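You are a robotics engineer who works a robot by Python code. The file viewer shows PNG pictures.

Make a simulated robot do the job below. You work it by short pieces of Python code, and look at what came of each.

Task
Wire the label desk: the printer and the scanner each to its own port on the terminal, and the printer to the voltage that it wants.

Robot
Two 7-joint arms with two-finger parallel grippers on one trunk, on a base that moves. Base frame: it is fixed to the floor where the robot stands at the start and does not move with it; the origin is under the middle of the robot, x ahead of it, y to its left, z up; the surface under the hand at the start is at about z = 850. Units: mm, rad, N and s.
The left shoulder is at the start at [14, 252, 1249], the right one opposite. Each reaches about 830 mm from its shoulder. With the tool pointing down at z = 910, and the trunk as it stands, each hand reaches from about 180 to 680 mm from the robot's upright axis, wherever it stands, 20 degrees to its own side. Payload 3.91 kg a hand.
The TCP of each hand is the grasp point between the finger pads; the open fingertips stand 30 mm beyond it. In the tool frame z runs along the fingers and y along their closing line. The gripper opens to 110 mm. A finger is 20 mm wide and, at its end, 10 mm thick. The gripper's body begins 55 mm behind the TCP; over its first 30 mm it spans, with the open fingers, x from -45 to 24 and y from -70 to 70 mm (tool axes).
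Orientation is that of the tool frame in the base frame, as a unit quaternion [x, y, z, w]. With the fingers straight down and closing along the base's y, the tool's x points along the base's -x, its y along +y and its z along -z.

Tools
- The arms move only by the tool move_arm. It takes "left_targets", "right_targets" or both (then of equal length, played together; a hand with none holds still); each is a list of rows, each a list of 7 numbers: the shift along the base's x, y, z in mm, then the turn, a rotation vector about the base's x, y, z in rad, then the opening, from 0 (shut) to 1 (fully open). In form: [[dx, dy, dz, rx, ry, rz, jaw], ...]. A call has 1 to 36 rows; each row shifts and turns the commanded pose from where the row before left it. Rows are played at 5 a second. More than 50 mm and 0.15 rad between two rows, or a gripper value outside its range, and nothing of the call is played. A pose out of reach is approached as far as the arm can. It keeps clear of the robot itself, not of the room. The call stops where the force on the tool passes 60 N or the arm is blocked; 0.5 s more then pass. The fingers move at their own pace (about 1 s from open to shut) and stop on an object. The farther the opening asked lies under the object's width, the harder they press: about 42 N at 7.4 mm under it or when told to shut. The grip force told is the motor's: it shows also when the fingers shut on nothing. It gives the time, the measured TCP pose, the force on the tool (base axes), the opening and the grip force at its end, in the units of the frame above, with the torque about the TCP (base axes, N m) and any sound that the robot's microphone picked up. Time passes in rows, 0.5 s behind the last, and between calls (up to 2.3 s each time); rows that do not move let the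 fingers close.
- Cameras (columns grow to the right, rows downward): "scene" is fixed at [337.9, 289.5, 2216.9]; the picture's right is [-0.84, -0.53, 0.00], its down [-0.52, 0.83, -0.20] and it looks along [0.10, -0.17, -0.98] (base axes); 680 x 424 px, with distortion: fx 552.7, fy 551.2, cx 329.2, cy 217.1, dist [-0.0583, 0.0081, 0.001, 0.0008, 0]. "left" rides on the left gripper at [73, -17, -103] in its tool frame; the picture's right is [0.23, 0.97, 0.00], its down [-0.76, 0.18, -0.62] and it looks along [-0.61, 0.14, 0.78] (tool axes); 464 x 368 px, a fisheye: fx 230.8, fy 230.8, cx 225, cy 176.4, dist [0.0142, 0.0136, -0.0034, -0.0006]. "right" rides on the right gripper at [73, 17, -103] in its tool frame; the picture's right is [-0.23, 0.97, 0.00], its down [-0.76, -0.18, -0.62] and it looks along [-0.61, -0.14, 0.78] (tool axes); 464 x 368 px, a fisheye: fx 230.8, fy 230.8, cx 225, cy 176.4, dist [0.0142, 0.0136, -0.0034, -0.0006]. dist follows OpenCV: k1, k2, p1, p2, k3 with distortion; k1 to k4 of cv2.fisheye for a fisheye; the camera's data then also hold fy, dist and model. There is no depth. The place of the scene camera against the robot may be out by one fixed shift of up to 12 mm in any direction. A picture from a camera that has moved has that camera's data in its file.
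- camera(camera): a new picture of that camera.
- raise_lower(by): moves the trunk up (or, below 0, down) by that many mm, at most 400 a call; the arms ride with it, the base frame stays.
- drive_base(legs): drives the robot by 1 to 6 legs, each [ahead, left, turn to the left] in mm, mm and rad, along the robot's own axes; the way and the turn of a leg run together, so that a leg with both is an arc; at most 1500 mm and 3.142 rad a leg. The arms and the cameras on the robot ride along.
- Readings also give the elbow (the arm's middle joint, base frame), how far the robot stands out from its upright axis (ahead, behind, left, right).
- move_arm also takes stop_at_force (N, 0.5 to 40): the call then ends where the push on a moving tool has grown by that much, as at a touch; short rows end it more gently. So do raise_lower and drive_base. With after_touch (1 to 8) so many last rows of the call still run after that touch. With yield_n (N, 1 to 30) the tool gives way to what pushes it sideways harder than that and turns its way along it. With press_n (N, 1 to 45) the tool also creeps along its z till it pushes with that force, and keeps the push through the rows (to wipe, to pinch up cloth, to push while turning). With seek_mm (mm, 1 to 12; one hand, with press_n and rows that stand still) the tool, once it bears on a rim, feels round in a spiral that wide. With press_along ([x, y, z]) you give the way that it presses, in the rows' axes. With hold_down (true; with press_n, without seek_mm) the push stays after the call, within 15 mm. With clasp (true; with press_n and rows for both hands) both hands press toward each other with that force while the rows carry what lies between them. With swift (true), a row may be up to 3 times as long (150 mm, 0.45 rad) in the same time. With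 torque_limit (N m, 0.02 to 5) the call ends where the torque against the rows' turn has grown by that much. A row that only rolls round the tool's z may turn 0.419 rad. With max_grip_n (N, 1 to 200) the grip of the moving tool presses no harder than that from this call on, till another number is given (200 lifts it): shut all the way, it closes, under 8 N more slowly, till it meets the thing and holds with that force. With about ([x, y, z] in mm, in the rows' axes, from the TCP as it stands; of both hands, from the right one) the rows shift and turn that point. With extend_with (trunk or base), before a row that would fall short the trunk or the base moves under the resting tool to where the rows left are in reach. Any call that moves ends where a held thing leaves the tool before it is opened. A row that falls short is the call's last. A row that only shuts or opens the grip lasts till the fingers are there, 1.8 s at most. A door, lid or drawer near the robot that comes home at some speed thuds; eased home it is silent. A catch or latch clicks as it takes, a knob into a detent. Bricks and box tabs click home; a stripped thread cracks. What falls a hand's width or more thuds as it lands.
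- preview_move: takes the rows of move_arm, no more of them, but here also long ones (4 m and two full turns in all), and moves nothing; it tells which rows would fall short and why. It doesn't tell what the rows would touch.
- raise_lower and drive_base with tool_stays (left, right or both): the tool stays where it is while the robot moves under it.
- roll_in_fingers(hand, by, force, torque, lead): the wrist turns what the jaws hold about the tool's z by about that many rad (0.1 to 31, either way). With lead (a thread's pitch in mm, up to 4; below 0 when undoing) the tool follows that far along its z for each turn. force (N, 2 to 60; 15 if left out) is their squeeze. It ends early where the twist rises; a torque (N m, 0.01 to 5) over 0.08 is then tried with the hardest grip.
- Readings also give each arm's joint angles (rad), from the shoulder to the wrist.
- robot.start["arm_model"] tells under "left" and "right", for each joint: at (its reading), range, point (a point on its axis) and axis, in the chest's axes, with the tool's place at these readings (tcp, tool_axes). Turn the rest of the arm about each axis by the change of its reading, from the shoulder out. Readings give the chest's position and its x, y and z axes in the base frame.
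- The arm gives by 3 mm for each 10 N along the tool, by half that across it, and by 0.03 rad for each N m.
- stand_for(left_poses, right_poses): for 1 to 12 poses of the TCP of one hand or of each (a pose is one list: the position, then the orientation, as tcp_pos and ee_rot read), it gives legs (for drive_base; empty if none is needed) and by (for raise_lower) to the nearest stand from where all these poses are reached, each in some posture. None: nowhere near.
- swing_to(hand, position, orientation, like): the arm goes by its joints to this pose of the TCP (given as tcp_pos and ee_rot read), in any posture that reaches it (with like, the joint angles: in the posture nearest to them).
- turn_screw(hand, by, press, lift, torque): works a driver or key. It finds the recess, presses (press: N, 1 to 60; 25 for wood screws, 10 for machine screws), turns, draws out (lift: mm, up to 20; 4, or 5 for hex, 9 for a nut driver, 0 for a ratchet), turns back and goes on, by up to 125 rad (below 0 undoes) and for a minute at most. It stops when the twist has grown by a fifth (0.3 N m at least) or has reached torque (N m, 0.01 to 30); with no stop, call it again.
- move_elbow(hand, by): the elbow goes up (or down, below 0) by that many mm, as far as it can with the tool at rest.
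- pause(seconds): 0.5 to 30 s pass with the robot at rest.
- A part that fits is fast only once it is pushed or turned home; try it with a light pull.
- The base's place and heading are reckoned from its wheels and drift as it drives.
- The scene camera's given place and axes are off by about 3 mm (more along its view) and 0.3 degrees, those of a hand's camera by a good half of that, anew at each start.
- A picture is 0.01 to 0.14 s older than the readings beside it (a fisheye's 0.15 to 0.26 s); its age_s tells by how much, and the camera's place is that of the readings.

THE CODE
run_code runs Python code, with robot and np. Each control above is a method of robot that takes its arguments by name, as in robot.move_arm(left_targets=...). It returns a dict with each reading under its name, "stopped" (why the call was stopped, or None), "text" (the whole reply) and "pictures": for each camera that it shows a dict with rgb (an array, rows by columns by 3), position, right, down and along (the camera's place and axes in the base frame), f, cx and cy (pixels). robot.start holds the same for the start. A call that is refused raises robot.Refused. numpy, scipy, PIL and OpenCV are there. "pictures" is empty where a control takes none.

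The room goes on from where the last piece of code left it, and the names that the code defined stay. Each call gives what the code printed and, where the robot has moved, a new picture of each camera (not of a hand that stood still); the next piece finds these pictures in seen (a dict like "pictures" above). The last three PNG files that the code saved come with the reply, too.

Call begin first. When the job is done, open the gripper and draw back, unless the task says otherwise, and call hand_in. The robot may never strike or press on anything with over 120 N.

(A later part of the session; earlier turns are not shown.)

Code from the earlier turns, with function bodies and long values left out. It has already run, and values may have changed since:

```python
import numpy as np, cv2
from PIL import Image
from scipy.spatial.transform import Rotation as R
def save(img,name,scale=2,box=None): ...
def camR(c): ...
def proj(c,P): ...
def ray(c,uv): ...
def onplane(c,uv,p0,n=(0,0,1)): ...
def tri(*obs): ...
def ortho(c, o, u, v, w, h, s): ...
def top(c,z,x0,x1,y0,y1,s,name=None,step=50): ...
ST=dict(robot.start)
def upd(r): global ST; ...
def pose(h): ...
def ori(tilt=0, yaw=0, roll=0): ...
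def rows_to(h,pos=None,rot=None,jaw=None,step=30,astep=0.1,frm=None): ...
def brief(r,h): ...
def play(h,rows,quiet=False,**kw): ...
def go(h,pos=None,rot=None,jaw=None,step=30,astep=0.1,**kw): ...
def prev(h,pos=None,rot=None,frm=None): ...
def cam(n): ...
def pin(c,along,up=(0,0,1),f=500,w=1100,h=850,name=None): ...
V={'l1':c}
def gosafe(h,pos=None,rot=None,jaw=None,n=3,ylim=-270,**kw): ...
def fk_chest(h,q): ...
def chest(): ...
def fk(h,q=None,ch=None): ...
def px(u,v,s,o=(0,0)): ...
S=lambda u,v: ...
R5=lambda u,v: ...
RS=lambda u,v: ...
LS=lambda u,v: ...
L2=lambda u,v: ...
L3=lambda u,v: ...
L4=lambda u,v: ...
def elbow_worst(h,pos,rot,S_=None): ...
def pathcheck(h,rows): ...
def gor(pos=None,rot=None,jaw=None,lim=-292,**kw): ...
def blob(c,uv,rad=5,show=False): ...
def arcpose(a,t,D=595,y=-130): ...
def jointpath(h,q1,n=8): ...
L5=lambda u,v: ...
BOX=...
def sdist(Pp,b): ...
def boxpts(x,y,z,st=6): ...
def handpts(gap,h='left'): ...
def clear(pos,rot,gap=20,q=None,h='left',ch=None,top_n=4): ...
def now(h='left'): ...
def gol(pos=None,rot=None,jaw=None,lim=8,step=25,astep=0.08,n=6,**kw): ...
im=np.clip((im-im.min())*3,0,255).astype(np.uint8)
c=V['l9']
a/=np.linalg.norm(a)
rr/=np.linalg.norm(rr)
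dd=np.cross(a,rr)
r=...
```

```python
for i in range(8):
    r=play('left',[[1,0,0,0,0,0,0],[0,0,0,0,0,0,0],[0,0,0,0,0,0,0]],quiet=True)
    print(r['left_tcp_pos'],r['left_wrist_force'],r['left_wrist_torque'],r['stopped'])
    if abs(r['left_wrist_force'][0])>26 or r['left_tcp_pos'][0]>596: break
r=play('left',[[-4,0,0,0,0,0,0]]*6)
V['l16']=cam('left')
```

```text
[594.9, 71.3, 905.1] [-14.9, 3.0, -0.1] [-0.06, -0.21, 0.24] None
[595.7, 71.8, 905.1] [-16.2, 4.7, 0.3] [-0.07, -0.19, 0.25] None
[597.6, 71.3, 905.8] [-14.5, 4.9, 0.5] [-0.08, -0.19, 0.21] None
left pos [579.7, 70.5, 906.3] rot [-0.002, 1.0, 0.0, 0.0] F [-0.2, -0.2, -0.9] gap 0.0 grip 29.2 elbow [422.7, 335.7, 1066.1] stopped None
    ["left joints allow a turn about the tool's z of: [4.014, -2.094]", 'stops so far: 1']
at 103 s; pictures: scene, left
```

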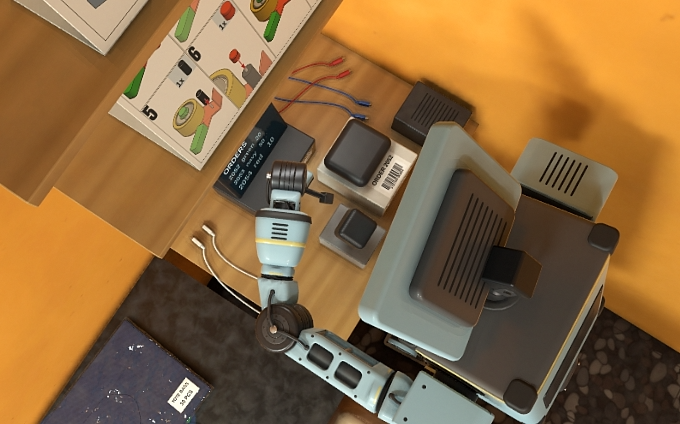

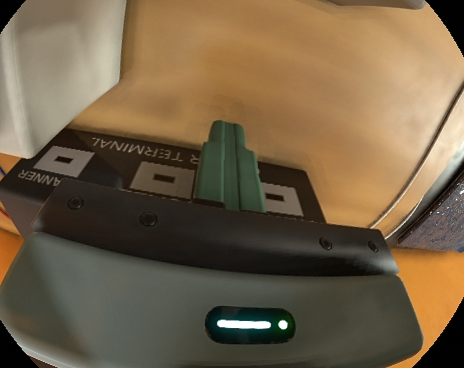

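```python
BOX['head']=[362,447,38,118,930,1044]
r=gol([572,100,1100],ori(0,0),jaw=0.6)
r=gol([480,250,1130],ori(10,-20))
r=upd(robot.drive_base(legs=[[15,-40,-0.35]],stop_at_force=15)); print(r['text']); print(now())
```

```text
left pos [572.2, 99.4, 1099.6] rot [0.001, 1.0, 0.0, 0.0] F [0.0, -0.2, -0.1] gap 65.9 grip 0.0 elbow [424.9, 361.7, 1217.2] stopped None
  clear [(23, 'fore', 'shelf'), (32, 'wrist', 'shelf'), (96, 'fing', 'screen')]
left pos [478.9, 252.4, 1128.6] rot [0.173, 0.981, -0.016, 0.084] F [0.2, 0.1, 0.9] gap 65.9 grip 0.0 elbow [346.0, 540.7, 1218.5] stopped None
  clear [(90, 'fore', 'shelf'), (100, 'wrist', 'shelf'), (110, 'fing', 'head')]
t: 112.5
left_tcp_pos: [521.4, 44.0, 1129.2]
left_ee_rot: [0.342, 0.936, -0.03, 0.08]
left_wrist_force: [0.2, 0.7, -0.7]
left_wrist_torque: [0.0, 0.05, -0.02]
left_finger_gap: 65.9
left_gripper_force: 0.1
left_joint angles: [2.26, 0.782, -1.332, 2.021, 1.775, -1.752, 0.929]
left_elbow: [499.4, 359.5, 1218.4]
right_tcp_pos: [42.4, -226.1, 332.3]
right_ee_rot: [0.174, 0.983, 0.012, 0.061]
right_wrist_force: [0.6, 0.2, 0.8]
right_wrist_torque: [-0.03, -0.02, -0.02]
right_finger_gap: 11.0
right_gripper_force: 0.0
right_joint angles: [0.178, 0.066, -0.253, 0.581, 0.042, -0.182, 0.216]
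right_elbow: [-46.2, -220.8, 825.1]
trunk travel left (down, up): [-413.0, 101.0]
robot x, y, heading: [46.1, 27.5, -0.351]
stands out: [478.0, 285.0, 536.0, 326.0]
chest position: [86.4, 13.3, 1159.3]
chest axes: [[0.8476, -0.3117, -0.4295], [0.3451, 0.9386, -0.0001], [0.4031, -0.1481, 0.9031]]
stops so far: 1
[(48, 'fore', 'shelf'), (57, 'wrist', 'shelf'), (73, 'fing', 'head'), (111, 'body', 'shelf')]
at 113 s; pictures: scene, right, left
```

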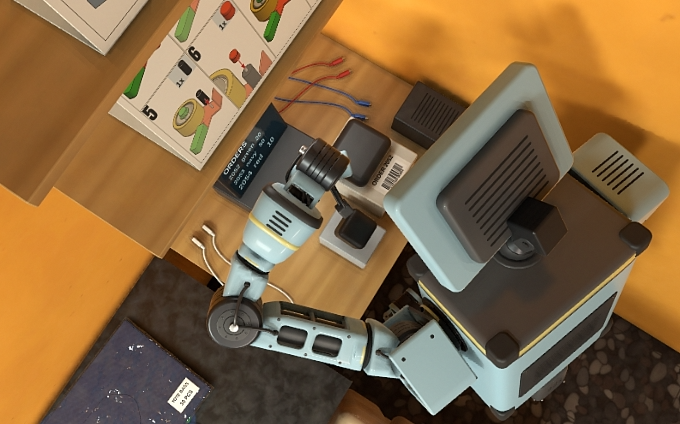

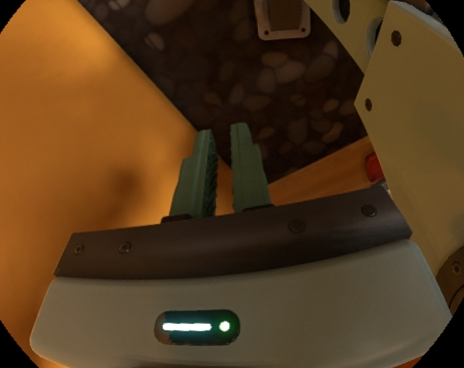

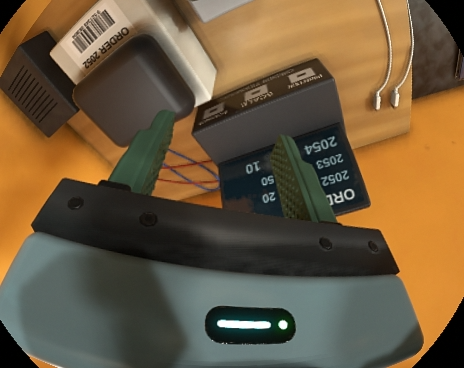

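```python
r=gol([570,-110,1080],ori(15,-60),jaw=1.0)
V['l17']=cam('left')
for p,rt in (([620,-230,970],ori(25,-80)),([625,-240,940],ori(25,-90)),([600,-230,990],ori(20,-70))):
    print(p,clear(p,rt,110)); prev('left',p,rt)
top(V['l17'],853,500,860,-380,-40,3.3,'a.png',20);
```

```text
left pos [568.6, -109.8, 1079.2] rot [0.496, 0.858, -0.063, 0.113] F [-1.0, 0.2, -0.4] gap 110.1 grip 0.1 elbow [520.1, 230.9, 1194.2] stopped None
  clear [(45, 'fing', 'screen'), (55, 'fing', 'lid'), (59, 'fore', 'shelf')]
[620, -230, 970] [(16, 'cam', 'lid'), (41, 'body', 'lid'), (55, 'fing', 'lid'), (56, 'wrist', 'screen')]
every row is in reach
[625, -240, 940] [(28, 'body', 'lid'), (29, 'cam', 'lid'), (36, 'cam', 'prn'), (41, 'body', 'prn')]
every row is in reach
[600, -230, 990] [(46, 'cam', 'lid'), (58, 'body', 'lid'), (73, 'fing', 'psu'), (76, 'fing', 'lid')]
every row is in reach
at 115 s; pictures: scene, left, a.png
```

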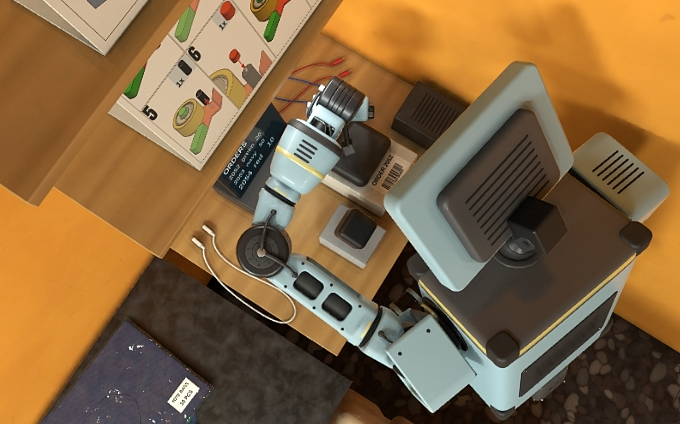

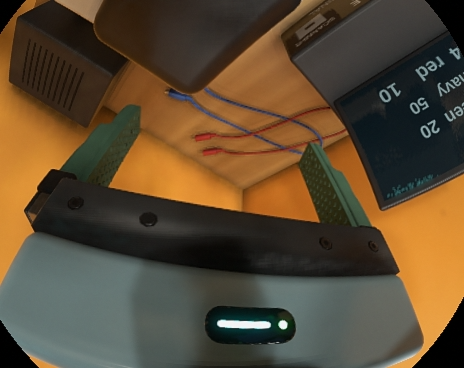

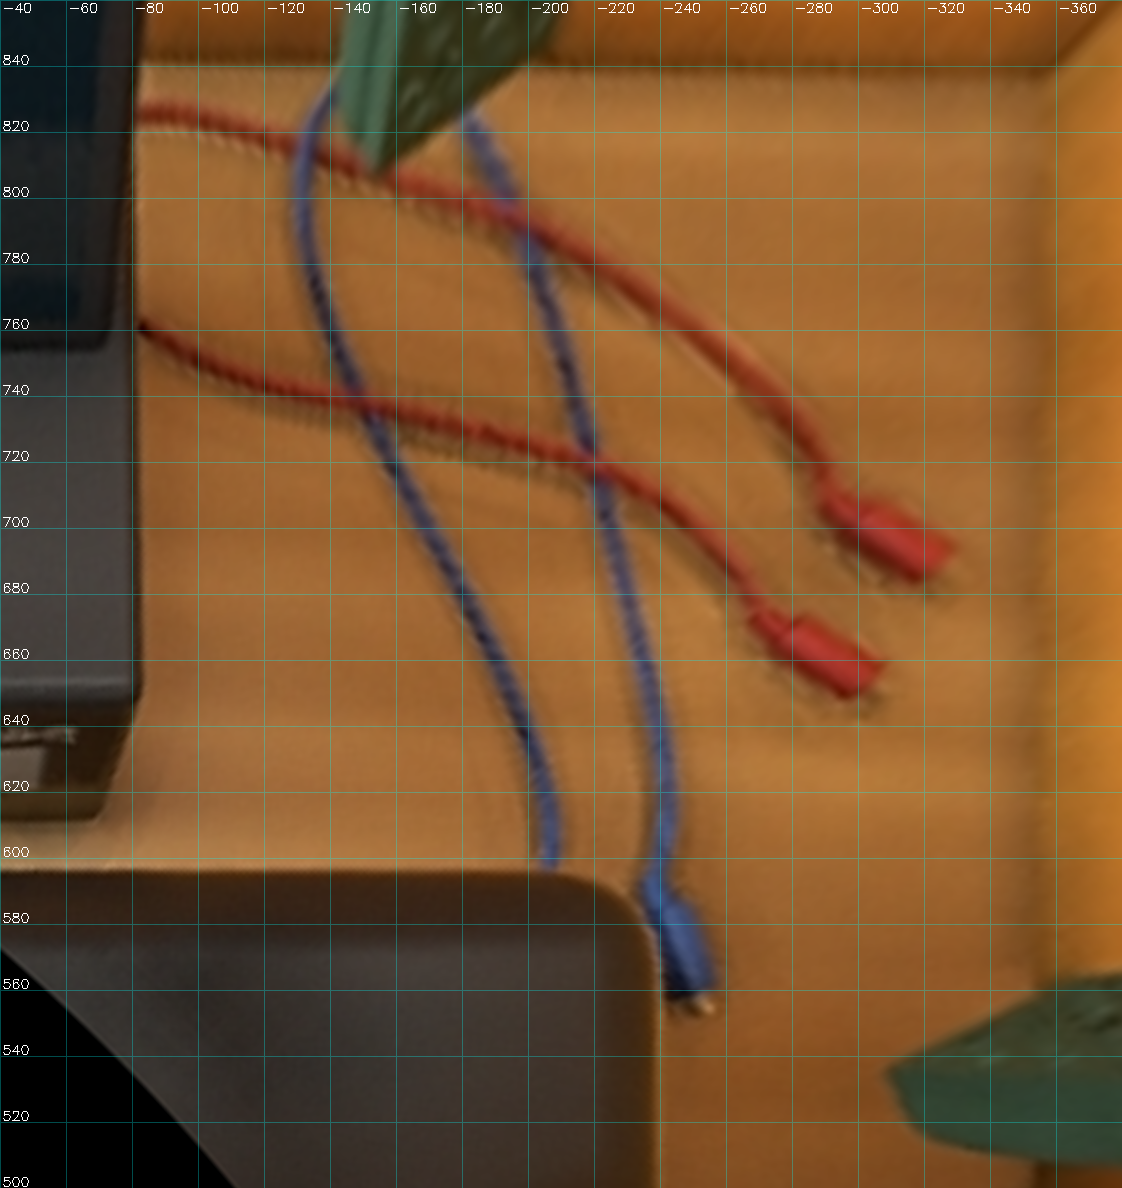

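```python
r=gol([610,-230,1020],ori(15,-80))
r=gol([630,-260,945],ori(15,-90))
V['l18']=cam('left'); c=V['l18']
top(c,854,520,740,-360,-180,6,'a.png',20);
save(c['rgb'],'b.png',3)
```

```text
left pos [612.5, -229.8, 1021.0] rot [0.636, 0.761, -0.087, 0.099] F [-0.4, -0.6, -0.3] gap 110.1 grip 0.0 elbow [495.5, 105.4, 1163.1] stopped None
  clear [(52, 'upper', 'head'), (58, 'fore', 'head'), (77, 'fing', 'lid')]
left pos [628.3, -257.7, 942.4] rot [0.701, 0.701, -0.095, 0.094] F [0.2, -0.2, 0.3] gap 110.1 grip 0.0 elbow [465.1, 54.8, 1121.8] stopped None
  clear [(13, 'fore', 'head'), (18, 'upper', 'head'), (34, 'cam', 'lid')]
at 118 s; pictures: scene, left, a.png, b.png
```

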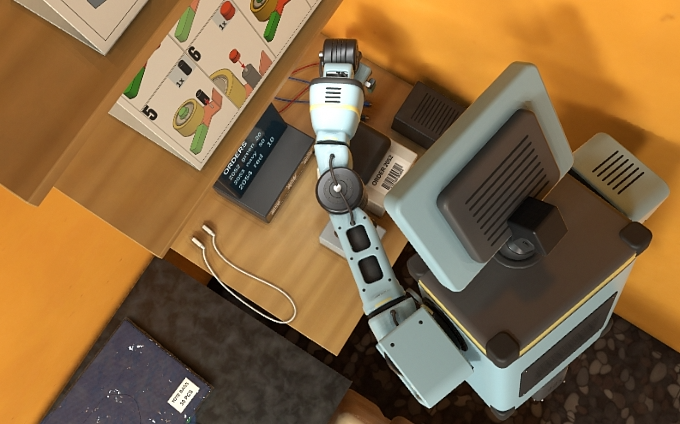

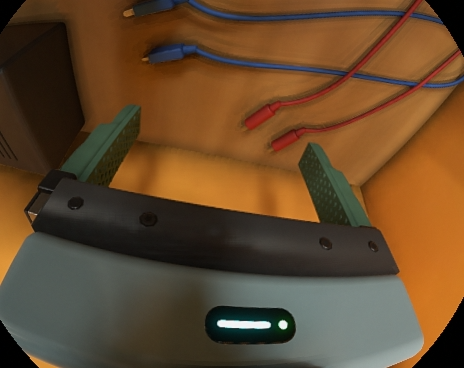

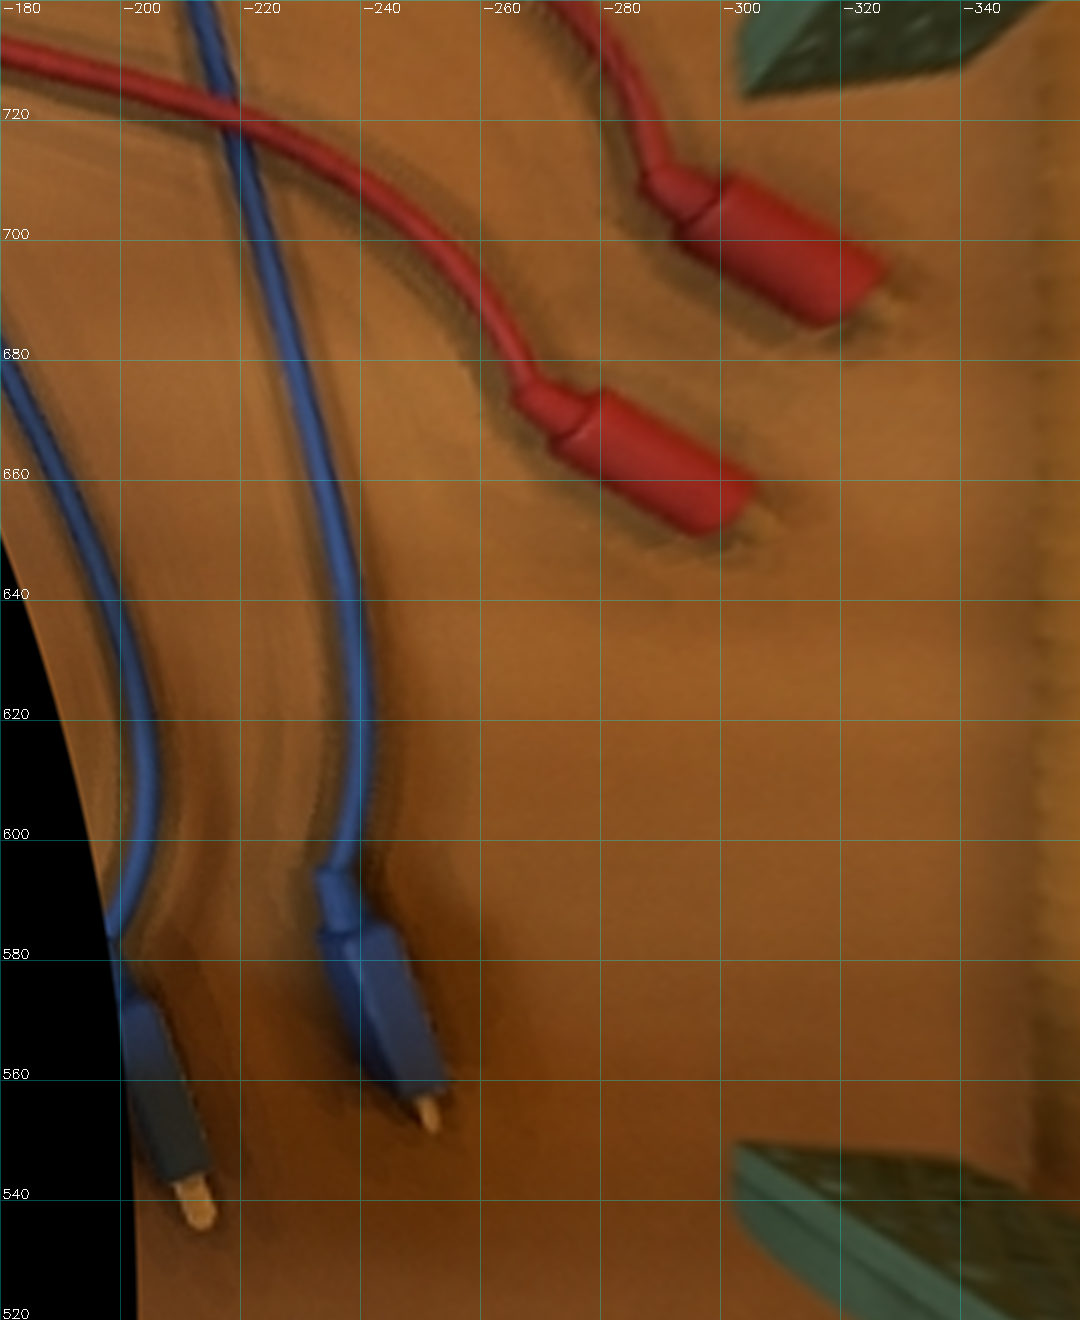

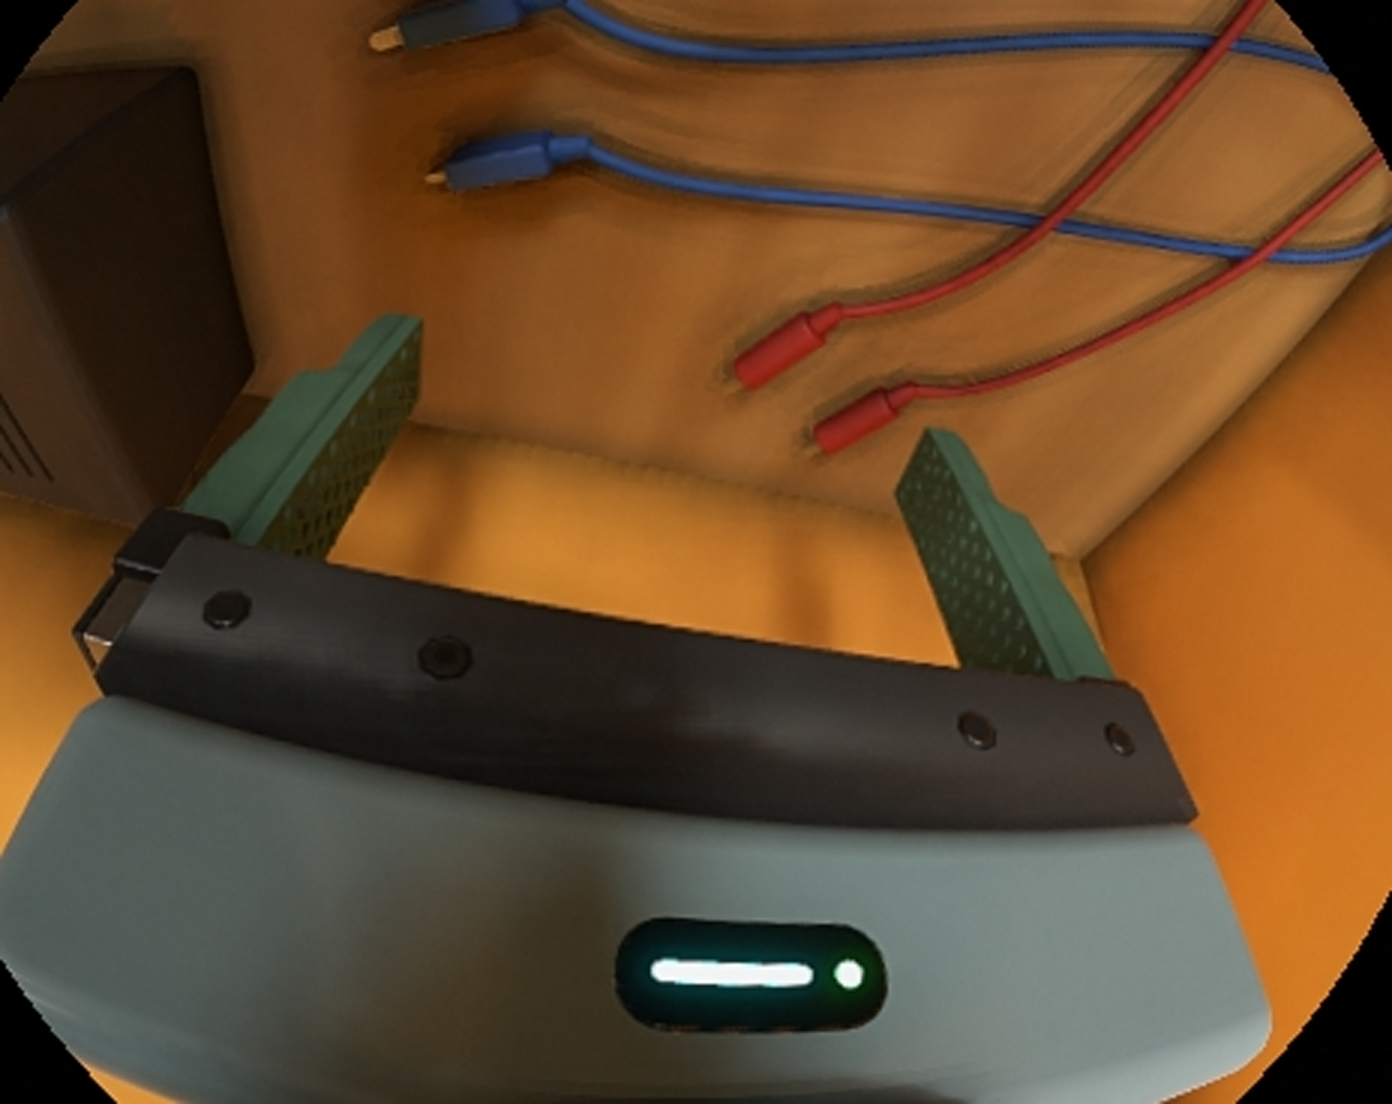

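```python
def toolcam(c,h='left'):
    p,rt=pose(h); M=rt.as_matrix(); d=dict(c)
    d['position']=M.T@(np.array(c['position'])-p)
    for k in('right','down','along'): d[k]=M.T@np.array(c[k])
    return d
TC=toolcam(V['l18']); print({k:np.round(TC[k],4) for k in('position','right','down','along')})
for n,uv in (('black front R',(190,535)),('black front L',(1137,688)),('black back R',(100,690)),('black back L',(1197,820)),('grey R',(0,860)),('grey L',(1270,1025))):
    print(n,onplane(TC,px(*uv,3),[24,0,0],[1,0,0]).round(1))
for n,uv in (('tip R in',(422,318)),('tip L in',(928,428))):
    print(n,onplane(TC,px(*uv,3),[10,0,0],[1,0,0]).round(1))
for n,uv in (('tip R far',(419,402)),('tip L far',(895,492))):
    print(n,onplane(TC,px(*uv,3),[-10,0,0],[1,0,0]).round(1))
r=gol([610,-230,1020],ori(15,-80))
r=gol([560,-100,1085],ori(15,-50))
r=gol([540,130,1095],ori(15,-20),jaw=0.3)
r=gol([600,250,1000],ori(5,0),jaw=0.0)
r=gol([670,215,895],ori(0,0),jaw=0.0)
r=play('left',[[0,0,-1.5,0,0,0,0]]*18,stop_at_force=3)
```

```text
{'position': array([  71.2196,  -16.5348, -105.8133]), 'right': array([ 0.2267,  0.9739, -0.0019]), 'down': array([-0.7631,  0.1764, -0.6218]), 'along': array([-0.6053,  0.1424,  0.7832])}
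black front R [ 24.  -56.  -59.8]
black front L [ 24.   55.2 -60. ]
black back R [ 24.  -54.4 -79.9]
black back L [ 24.   54.4 -79.9]
grey R [ 24.  -55.1 -96.7]
grey L [  24.    53.2 -104.8]
tip R in [ 10.  -58.2  31. ]
tip L in [10.  58.1 28.7]
tip R far [-10.  -57.5  29.2]
tip L far [-10.   58.6  30.5]
left pos [613.3, -230.7, 1023.5] rot [0.639, 0.759, -0.08, 0.102] F [0.0, -0.6, 1.1] gap 110.1 grip 0.0 elbow [494.1, 103.0, 1166.8] stopped None
  clear [(55, 'upper', 'head'), (61, 'fore', 'head'), (77, 'fing', 'lid')]
left pos [558.5, -103.1, 1083.4] rot [0.418, 0.899, -0.057, 0.116] F [0.8, -0.3, 0.4] gap 110.1 grip 0.0 elbow [521.3, 236.9, 1204.9] stopped None
  clear [(59, 'fing', 'screen'), (60, 'fing', 'lid'), (63, 'fore', 'shelf')]
left pos [536.8, 132.1, 1097.0] rot [0.173, 0.976, -0.025, 0.128] F [-0.1, -0.3, -0.3] gap 32.8 grip 0.0 elbow [455.5, 444.2, 1194.2] stopped None
  clear [(74, 'fore', 'shelf'), (82, 'fing', 'head'), (83, 'wrist', 'shelf')]
left pos [604.9, 247.8, 998.6] rot [0.003, 0.999, 0.003, 0.044] F [0.1, -0.4, -0.6] gap 0.0 grip 31.7 elbow [410.8, 498.4, 1152.4] stopped None
  clear [(46, 'body', 'screen'), (91, 'fing', 'term'), (95, 'wrist', 'screen')]
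NOT MOVED, hand clearance (-1, 'body', 'screen')
Traceback (most recent call last):
  File "code34", line 18, in <module>
    r=gol([670,215,895],ori(0,0),jaw=0.0)
  File "code23", line 33, in gol
    if worst[0]<lim: print('NOT MOVED, hand clearance',worst); raise RuntimeError('clearance')
                                                               ^^^^^^^^^^^^^^^^^^^^^^^^^^^^^^^
RuntimeError: clearance
at 126 s; pictures: scene, left
```

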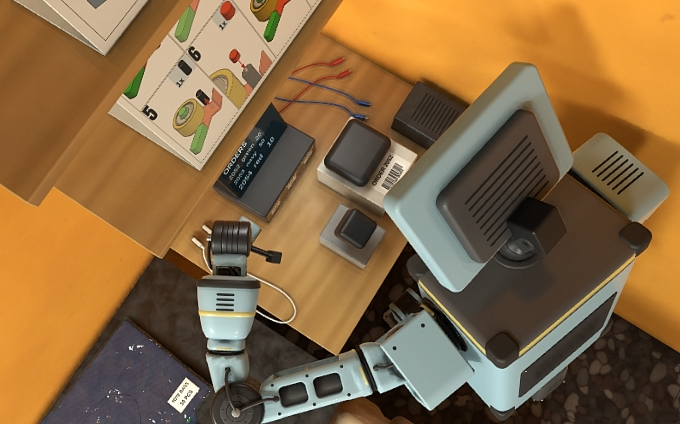

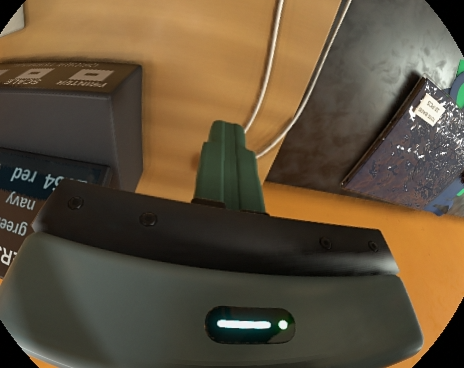

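```python
def handpts(gap,h='left'):
    g=gap/2; cy=-17 if h=='left' else 17; w=max(58,g+15)
    return {'fing':np.vstack([boxpts((-10,10),(g,g+10),(0,30),4),boxpts((-10,10),(-g-10,-g),(0,30),4),boxpts((-10,10),(g,g+15),(-55,0),4),boxpts((-10,10),(-g-15,-g),(-55,0),4)]),
     'body':np.vstack([boxpts((-45,24),(-w,w),(-85,-55),8),boxpts((-45,30),(-62,62),(-135,-85),8)]),'cam':boxpts((55,100),(cy-22,cy+22),(-130,-88),8)}
r=gol([645,240,940],ori(0,0),jaw=0.0)
V['l19']=cam('left')
r=gol([645,240,892],ori(0,0),jaw=0.0)
r=play('left',[[0,0,-1.5,0,0,0,0]]*16,stop_at_force=3)
r=play('left',[[0,0,-1,0,0,0,0],[0,0,0,0,0,0,0],[0,0,0,0,0,0,0],[0,0,0,0,0,0,0]])
V['l20']=cam('left')
r=play('left',[[0,0,10,0,0,0,0]]*4)
```

```text
left pos [643.6, 240.4, 940.1] rot [0.0, 1.0, 0.0, -0.002] F [0.9, 0.8, -0.1] gap 0.0 grip 32.2 elbow [434.5, 469.9, 1139.8] stopped None
  clear [(32, 'body', 'screen'), (42, 'wrist', 'screen'), (49, 'fore', 'screen')]
left pos [644.5, 238.3, 893.0] rot [0.0, 1.0, 0.0, -0.001] F [-1.3, 0.1, 0.7] gap 0.0 grip 32.6 elbow [438.4, 463.5, 1127.2] stopped None
  clear [(15, 'fing', 'desk'), (30, 'body', 'screen'), (30, 'body', 'term')]
left pos [642.2, 241.3, 880.4] rot [0.0, 1.0, 0.001, -0.001] F [-0.2, -0.1, -0.2] gap 0.0 grip 32.8 elbow [438.9, 463.5, 1120.6] stopped stopped in row 10 (left hand): the force on the tool changed by as much as was asked; the commanded pose now lies on the row's line, as far along as the tool got
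    ["left joints allow a turn about the tool's z of: [3.84, -2.094]", 'stops so far: 1', "stopped in row 10 (left hand): the force on the tool changed by as much as was asked; the commanded pose now lies on the row's line, as far along as the tool got"]
left pos [642.4, 240.5, 879.1] rot [0.0, 1.0, 0.001, -0.001] F [-0.9, 0.5, 2.1] gap 0.0 grip 32.8 elbow [439.9, 464.8, 1123.2] stopped None
    ["left joints allow a turn about the tool's z of: [3.84, -2.094]", 'stops so far: 1']
left pos [641.8, 241.0, 918.3] rot [0.0, 1.0, 0.001, -0.001] F [0.2, -0.3, 0.6] gap 0.0 grip 32.6 elbow [437.1, 471.1, 1133.1] stopped None
    ["left joints allow a turn about the tool's z of: [3.84, -1.92]", 'stops so far: 1']
at 133 s; pictures: scene, left
```

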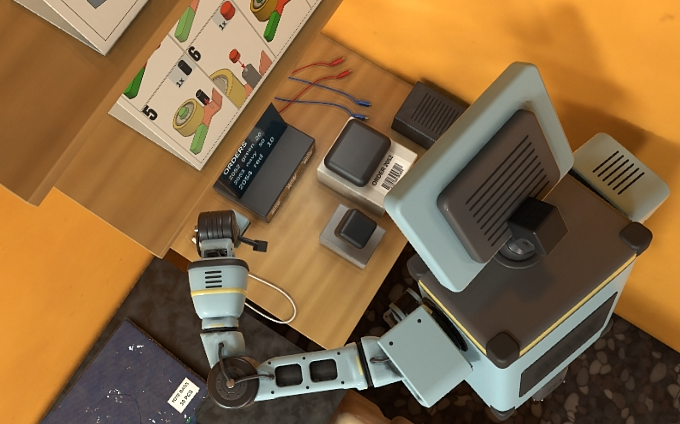

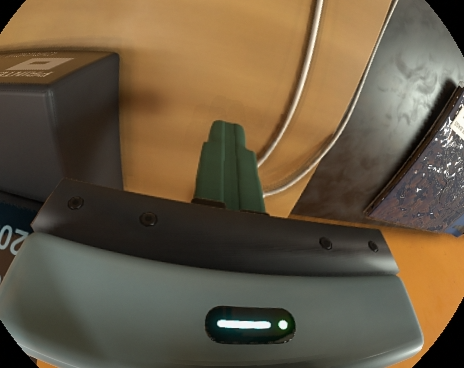

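```python
for k in ('desk',): BOX[k][5]=849
def snap(name=None,h='left'):
    r=robot.camera(camera=h); c=dict(r['pictures'][h])
    if h+'_tcp_pos' in r: upd(r)
    c['tcp']=pose(h); c['base']=list(ST['robot x, y, heading'])
    if name: V[name]=c
    return c
CAL=[]
views=[([570,200,950],ori(20,-25)),([560,180,905],ori(32,-35)),([560,150,930],ori(25,-60)),([565,110,950],ori(15,-85)),([570,130,960],ori(0,-30)),([572,110,925],ori(0,0)),([570,60,945],ori(0,-10)),([565,110,965],ori(0,30)),([560,130,980],R.from_euler('x',-20,degrees=True)*ori(5,0)),([560,190,960],ori(10,0))]
r=gol([600,240,960],ori(5,-10))
for p,rt in views:
    try:
        r=gol(p,rt,lim=10); CAL.append(snap())
    except RuntimeError as e:
        print('skip',p,e)
        if str(e) in('stopped','arm near'): break
ims=[ortho(c,[604,42,892],[0,-1,0],[0,0,-1],240,60,3) for c in CAL]
Image.fromarray(np.vstack(ims)).save('a.png')
```

```text
left pos [600.5, 239.5, 963.2] rot [0.084, 0.995, -0.005, 0.045] F [0.0, -0.8, 1.2] gap 0.0 grip 32.6 elbow [407.6, 494.6, 1141.9] stopped None
  clear [(56, 'body', 'screen'), (74, 'fing', 'term'), (79, 'wrist', 'screen')]
left pos [569.5, 200.4, 948.4] rot [0.214, 0.961, -0.038, 0.169] F [-0.1, 1.1, -0.2] gap 0.0 grip 33.2 elbow [390.9, 506.7, 1140.4] stopped None
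  clear [(34, 'fing', 'term'), (65, 'body', 'head'), (68, 'fing', 'desk')]
left pos [561.0, 178.4, 904.1] rot [0.291, 0.916, -0.083, 0.264] F [0.2, 0.1, 0.8] gap 0.0 grip 32.7 elbow [372.4, 520.4, 1128.0] stopped None
  clear [(22, 'fing', 'term'), (24, 'fing', 'desk'), (39, 'body', 'scn')]
left pos [560.5, 150.9, 930.5] rot [0.487, 0.846, -0.107, 0.187] F [-0.2, -0.8, 0.5] gap 0.0 grip 32.6 elbow [399.4, 504.5, 1133.0] stopped None
  clear [(20, 'fing', 'term'), (50, 'fing', 'desk'), (53, 'body', 'head')]
left pos [565.3, 111.0, 949.3] rot [0.67, 0.731, -0.089, 0.095] F [-0.3, -0.6, -0.5] gap 0.0 grip 32.6 elbow [453.1, 449.8, 1140.0] stopped None
  clear [(23, 'fing', 'term'), (49, 'body', 'screen'), (56, 'body', 'head')]
left pos [570.1, 129.7, 959.3] rot [0.256, 0.967, 0.0, 0.0] F [-0.1, -0.3, 0.9] gap 0.0 grip 32.3 elbow [472.5, 424.4, 1156.3] stopped None
  clear [(16, 'fing', 'term'), (32, 'cam', 'head'), (41, 'body', 'screen')]
left pos [572.3, 109.5, 925.5] rot [0.003, 1.0, 0.003, 0.0] F [0.6, 0.1, -0.9] gap 0.0 grip 32.5 elbow [482.3, 402.6, 1137.6] stopped None
  clear [(18, 'fing', 'term'), (25, 'cam', 'head'), (44, 'wrist', 'screen')]
left pos [569.3, 61.0, 945.9] rot [0.082, 0.997, 0.001, 0.002] F [-0.2, -0.4, 0.4] gap 0.0 grip 32.4 elbow [501.7, 361.9, 1148.2] stopped None
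  clear [(17, 'cam', 'head'), (19, 'fing', 'term'), (25, 'body', 'lid')]
left pos [565.5, 109.6, 965.6] rot [-0.256, 0.967, -0.001, 0.0] F [0.0, -0.2, -0.4] gap 0.0 grip 32.1 elbow [483.1, 407.7, 1155.5] stopped None
  clear [(21, 'fing', 'term'), (31, 'cam', 'head'), (43, 'body', 'screen')]
left pos [559.3, 129.1, 977.5] rot [-0.004, 0.984, -0.174, 0.044] F [0.0, -0.8, -0.6] gap 0.0 grip 32.7 elbow [424.8, 479.9, 1143.8] stopped None
  clear [(21, 'cam', 'head'), (30, 'fing', 'term'), (76, 'wrist', 'head')]
left pos [559.1, 192.8, 961.4] rot [-0.001, 0.996, -0.001, 0.087] F [-0.5, -0.4, -0.5] gap 0.0 grip 32.2 elbow [422.4, 486.1, 1151.8] stopped None
  clear [(36, 'cam', 'head'), (39, 'fing', 'term'), (67, 'body', 'head')]
at 153 s; pictures: scene, left, a.png
```

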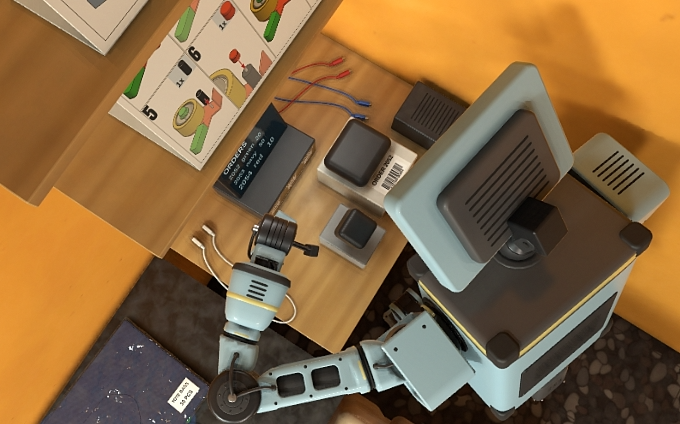

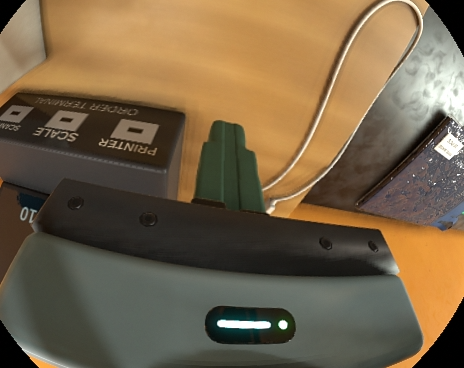

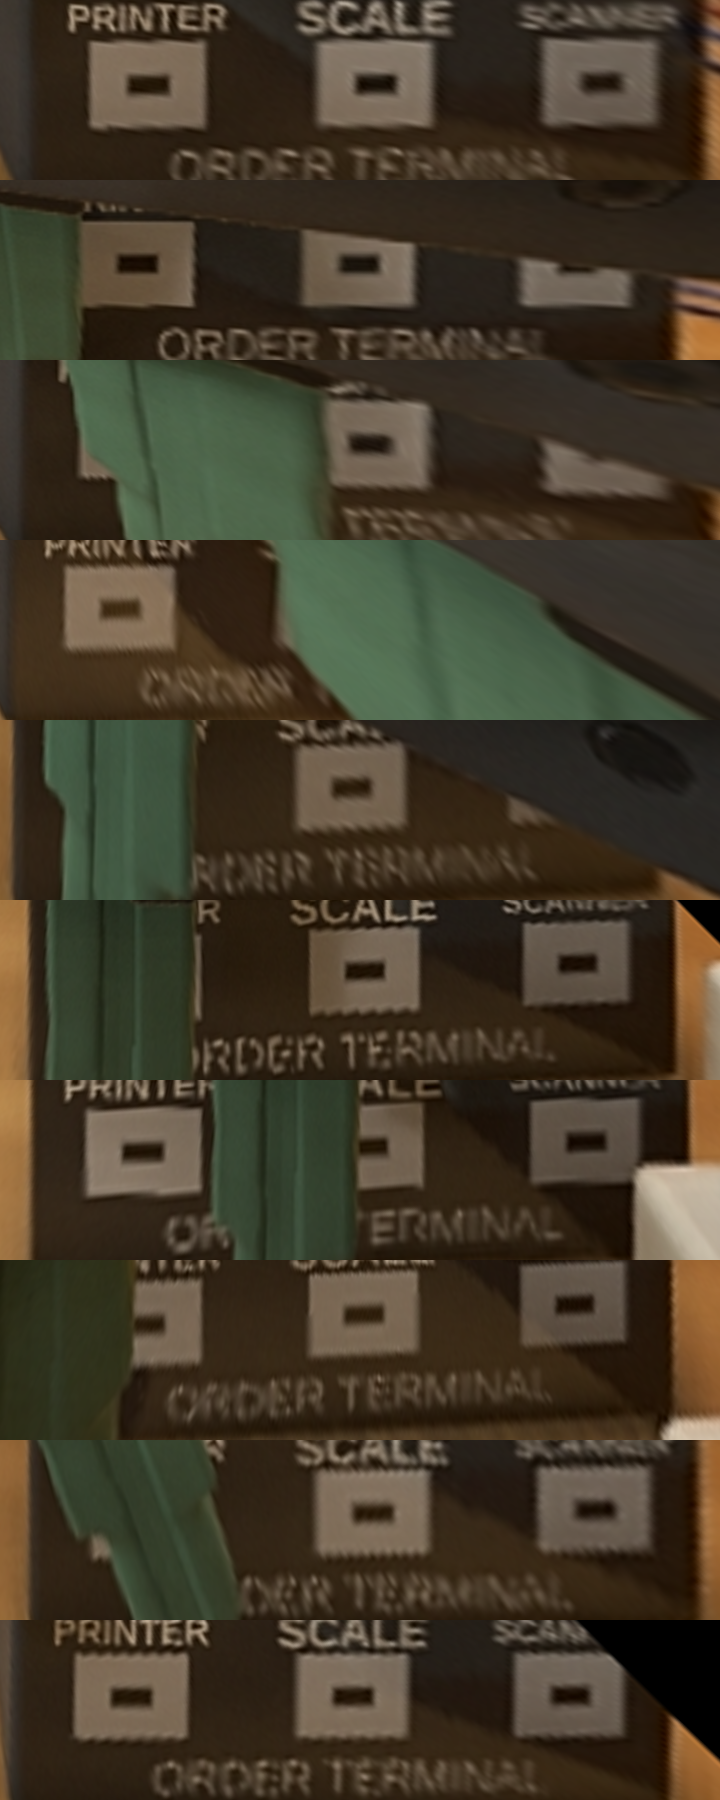

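```python
from scipy.optimize import least_squares
def rel(c):
    p,rt=c['tcp'];M=rt.as_matrix(); return M.T@(np.array(c['position'])-p), camR(c)@M
for c in CAL:
    t,Rc=rel(c); print(t.round(2),np.degrees(R.from_matrix(Rc@rel(CAL[0])[1].T).as_rotvec()).round(2))
def hole(c,o,u=(0,-1,0),v=(0,0,-1),w=24,h=16,s=8):
    o=np.array(o,float);u=np.array(u,float);v=np.array(v,float)
    for it in range(4):
        g=ortho(c,o,u,v,w,h,s).astype(float).mean(2); g=cv2.GaussianBlur(g,(0,0),2)
        bg=np.percentile(g,75); lo=np.percentile(g,3); m=np.clip((bg-g)/(bg-lo)*3-1,0,1)
        Y,X=np.mgrid[:g.shape[0],:g.shape[1]]
        o=o+u*((m*X).sum()/m.sum()/s-w/2)+v*((m*Y).sum()/m.sum()/s-h/2)
    return proj(c,o),o
guess={0:[(148,84),(376,84),(601,82)],1:[(138,264),(359,264),None],2:[None,(369,444),None],3:[(120,608),None,None],4:[None,(351,786),None],5:[None,(364,970),(578,963)],6:[(143,1151),None,(586,1141)],7:[None,(364,1314),(574,1304)],8:[None,(373,1513),(595,1510)],9:[(131,1697),(353,1696),(571,1695)]}
OBS=[]
for i,g in guess.items():
    for j,q in enumerate(g):
        if q: 
            uv,o=hole(CAL[i],[604,42-(q[0]/3-120),892-((q[1]-180*i)/3-30)]); OBS.append((i,j,uv))
def corr(c,x):
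    p,rt=c['tcp'];M=rt.as_matrix(); d=dict(c)
    d['position']=np.array(c['position'])+M@x[:3]
    Q=M@R.from_rotvec(x[3:6]).as_matrix()@M.T
    for k in('right','down','along'): d[k]=Q@np.array(c[k])
    return d
def res(x,prior=True):
    out=[proj(corr(CAL[i],x),x[6+3*j:9+3*j])-uv for i,j,uv in OBS]
    out=np.concatenate(out)/0.4
    return np.concatenate([out,x[:3]/2.0,x[3:6]/0.004]) if prior else out*0.4
x0=np.r_[np.zeros(6),604,115,892,604,42,892,604,-30,892]
s=least_squares(res,x0,x_scale=np.r_[np.ones(3),np.ones(3)*0.005,np.ones(9)]); print(s.x.round(4)); print(res(s.x,False).reshape(-1,2).round(2)); 
print(np.sqrt(np.diag(np.linalg.inv(s.jac.T@s.jac))).round(4))
```

```text
[  70.93  -16.35 -103.94] [0. 0. 0.]
[  72.93  -14.4  -104.03] [-0.02 -0.11 -0.01]
[  73.3   -15.8  -104.37] [-0.08  0.08  0.14]
[  72.98  -18.07 -104.22] [ 0.11 -0.17  0.1 ]
[  73.44  -15.12 -104.1 ] [ 0.05 -0.01  0.07]
[  73.41  -15.42 -103.19] [ 0.17 -0.01  0.09]
[  73.47  -15.84 -104.62] [-0.   -0.01 -0.05]
[  71.06  -15.58 -104.53] [-0.06  0.    0.14]
[  71.64  -17.1  -104.79] [-0.17 -0.07  0.2 ]
[  71.45  -15.44 -105.35] [-0.01  0.07  0.1 ]
[ 3.302000e-01  3.276800e+00 -1.183700e+00  2.500000e-03 -1.120000e-02
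 -1.290000e-02  6.078626e+02  1.195025e+02  8.971624e+02  6.080995e+02
  4.420390e+01  8.984985e+02  6.099920e+02 -3.092080e+01  8.992213e+02]
[[ 3.53  0.37]
 [ 2.49  0.05]
 [ 2.46  0.25]
 [ 0.34  0.48]
 [-0.64  0.6 ]
 [ 1.27 -0.08]
 [-1.99 -0.4 ]
 [-2.29 -1.78]
 [ 0.42  0.28]
 [-0.59 -0.57]
 [-0.22  0.47]
 [ 1.05 -0.65]
 [-0.01 -0.48]
 [-0.08 -1.16]
 [ 1.34  1.75]
 [ 0.99  1.69]
 [-2.29 -0.3 ]
 [-2.58 -0.35]
 [-2.9   0.41]]
[0.5305 0.624  0.7734 0.0024 0.0025 0.0022 0.3236 0.3261 0.7316 0.3416
 0.4451 0.852  0.6282 0.7437 1.1519]
at 153 s; pictures: none, as the robot has not moved
```

```python
T0=np.mean([rel(c)[0] for c in CAL],0); RC0=R.from_matrix([rel(c)[1] for c in CAL]).mean().as_matrix(); print(T0,RC0)
def fromtcp(c,x):
    p,rt=c['tcp'];M=rt.as_matrix(); d=dict(c)
    d['position']=p+M@(T0+x[:3]); Rw=RC0@R.from_rotvec(x[3:6]).as_matrix().T@M.T
    d['right'],d['down'],d['along']=Rw; return d
def res2(x,prior=True):
    out=[proj(fromtcp(CAL[i],x),x[6+3*j:9+3*j])-uv for i,j,uv in OBS]
    out=np.concatenate(out)/0.6
    return np.concatenate([out,x[:3]/2.0,x[3:6]/0.004]) if prior else out*0.6
s2=least_squares(res2,x0,x_scale=np.r_[np.ones(3),np.ones(3)*0.005,np.ones(9)]); print(s2.x.round(4)); print(res2(s2.x,False).reshape(-1,2).round(2).tolist())
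for i in range(3):
    r=robot.camera(camera='left'); print(r['text'][:200].replace('\n',' | '), r['pictures']['left']['position'],r['pictures']['left']['age_s'], hole(r['pictures']['left'],[608,118,897])[0].round(2))
r=upd(robot.pause(seconds=1)); brief(r,'left')
r=robot.camera(camera='left'); print(r['pictures']['left']['position'],hole(r['pictures']['left'],[608,118,897])[0].round(2))
```

```text
[  72.45970948  -15.91178031 -104.31385681] [[ 2.27292588e-01  9.73826493e-01  2.03031168e-04]
 [-7.61841321e-01  1.77944781e-01 -6.22843044e-01]
 [-6.06577185e-01  1.41412930e-01  7.82346791e-01]]
[-6.748000e-01  2.546300e+00  2.273400e+00  8.900000e-03 -8.500000e-03
 -1.590000e-02  6.074493e+02  1.177315e+02  8.944540e+02  6.076659e+02
  4.294950e+01  8.966569e+02  6.105195e+02 -3.203990e+01  8.969973e+02]
[[2.62, 0.64], [1.83, 0.47], [2.64, 0.45], [2.1, -0.53], [0.56, 0.19], [1.28, 0.01], [-2.66, 0.08], [-1.89, -1.55], [0.63, -0.91], [-0.2, -1.6], [0.47, 0.44], [0.73, -0.91], [0.28, -0.11], [-0.09, -0.57], [1.01, 1.7], [0.93, 2.02], [-3.06, 0.12], [-3.64, 0.15], [-3.47, 0.97]]
taken [ 470.5  177.4 1052.8] 0.197 [134.75 129.95]
taken [ 470.5  177.4 1052.8] 0.197 [134.76 129.95]
taken [ 470.5  177.4 1052.8] 0.197 [134.75 129.95]
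left pos [559.2, 192.4, 961.4] rot [0.0, 0.996, -0.002, 0.087] F [-0.5, 0.3, -0.3] gap 0.0 grip 32.5 elbow [422.4, 486.1, 1151.8] stopped None
[ 470.6  177.  1052.9] [131.29 129.82]
at 154 s; pictures: scene
```

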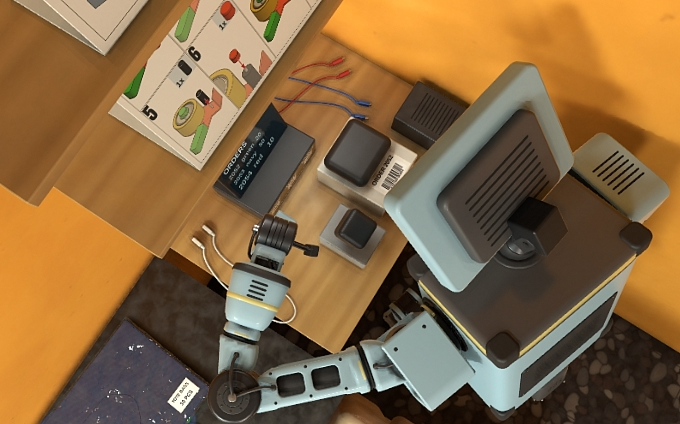

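```python
def snap(name=None,h='left',wait=1.0):
    if wait: upd(robot.pause(seconds=wait))
    c=dict(robot.camera(camera=h)['pictures'][h])
    c['tcp']=pose(h); c['base']=list(ST['robot x, y, heading']); c['q']=list(ST[h+'_joint angles']); c['ch']=chest(); c['gap']=ST[h+'_finger_gap']
    if name: V[name]=c
    return c
import io,contextlib
def quiet(f,*a,**k):
    b=io.StringIO()
    try:
        with contextlib.redirect_stdout(b): return f(*a,**k)
    except Exception as e:
        print(b.getvalue()); raise
CAL=[]
for p,rt in views:
    r=quiet(gol,p,rt,lim=10); CAL.append(snap())
PT=np.array([[608,118,896],[608,43,896],[609,-31,896]],float)
OBS=[]
for i,g in guess.items():
    for j,q in enumerate(g):
        if q: uv,o=hole(CAL[i],PT[j],w=26,h=20); OBS.append((i,j,uv))
for c in CAL:
    t,Rc=rel(c); print(t.round(2),np.degrees(R.from_matrix(Rc@RC0.T).as_rotvec()).round(2))
xs=np.r_[np.ones(3),np.ones(3)*0.005,np.ones(9)]
s=least_squares(res,x0,x_scale=xs); print(s.x.round(4).tolist()); print(res(s.x,False).reshape(-1,2).round(2).tolist())
s2=least_squares(res2,x0,x_scale=xs); print(s2.x.round(4).tolist()); print(res2(s2.x,False).reshape(-1,2).round(2).tolist())
ims=[ortho(corr(c,s.x),[s.x[9],42,892],[0,-1,0],[0,0,-1],240,60,3) for c in CAL]
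Image.fromarray(np.vstack(ims)).save('a.png')
```

```text
[  71.91  -15.97 -104.34] [-0.19  0.01 -0.05]
[  72.54  -18.14 -104.45] [ 0.15 -0.02 -0.08]
[  71.41  -14.55 -101.97] [0.16 0.   0.11]
[  75.29  -17.22 -104.44] [ 0.02 -0.02  0.04]
[  73.36  -17.28 -103.01] [-0.   -0.04  0.1 ]
[  71.24  -15.85 -103.59] [ 0.08 -0.04 -0.08]
[  71.84  -15.56 -103.31] [ 0.03  0.16 -0.  ]
[  71.32  -16.49 -103.09] [0.1  0.07 0.02]
[  73.47  -16.93 -104.49] [ 0.08  0.05 -0.03]
[  70.59  -14.72 -105.7 ] [ 0.04 -0.08  0.18]
[-6.7145, 3.0811, 8.1555, 0.0115, 0.0169, 0.0162, 607.2902, 114.5967, 889.5324, 604.9641, 42.2861, 894.175, 613.1577, -37.6513, 883.0992]
[[0.17, 0.23], [-1.74, 2.56], [3.36, -0.02], [0.85, -0.02], [2.2, -7.32], [-2.56, 2.07], [0.74, -0.4], [-0.66, 2.98], [-0.75, 0.8], [1.87, 0.17], [0.85, -0.48], [0.61, 0.23], [3.16, 0.19], [2.17, 1.18], [3.26, 1.97], [-10.8, -3.6], [-2.48, -0.8], [-3.2, -0.06], [2.03, -0.71]]
[-5.8319, -1.1985, 8.1465, 0.0083, 0.015, 0.0042, 606.0449, 112.7261, 889.126, 605.4601, 39.2573, 893.2102, 614.4656, -41.2052, 881.875]
[[0.35, -0.67], [-1.57, 1.76], [3.43, -1.13], [-1.54, -0.11], [0.62, -7.9], [-0.52, 2.83], [1.04, -0.72], [-1.51, 2.06], [-0.04, 1.45], [2.7, 0.47], [0.29, -0.33], [0.4, 0.74], [3.3, -0.5], [2.45, 0.44], [2.46, 0.72], [-11.54, -4.79], [-0.79, 1.0], [-2.61, 2.08], [2.15, 1.04]]
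at 184 s; pictures: scene, left, a.png
```

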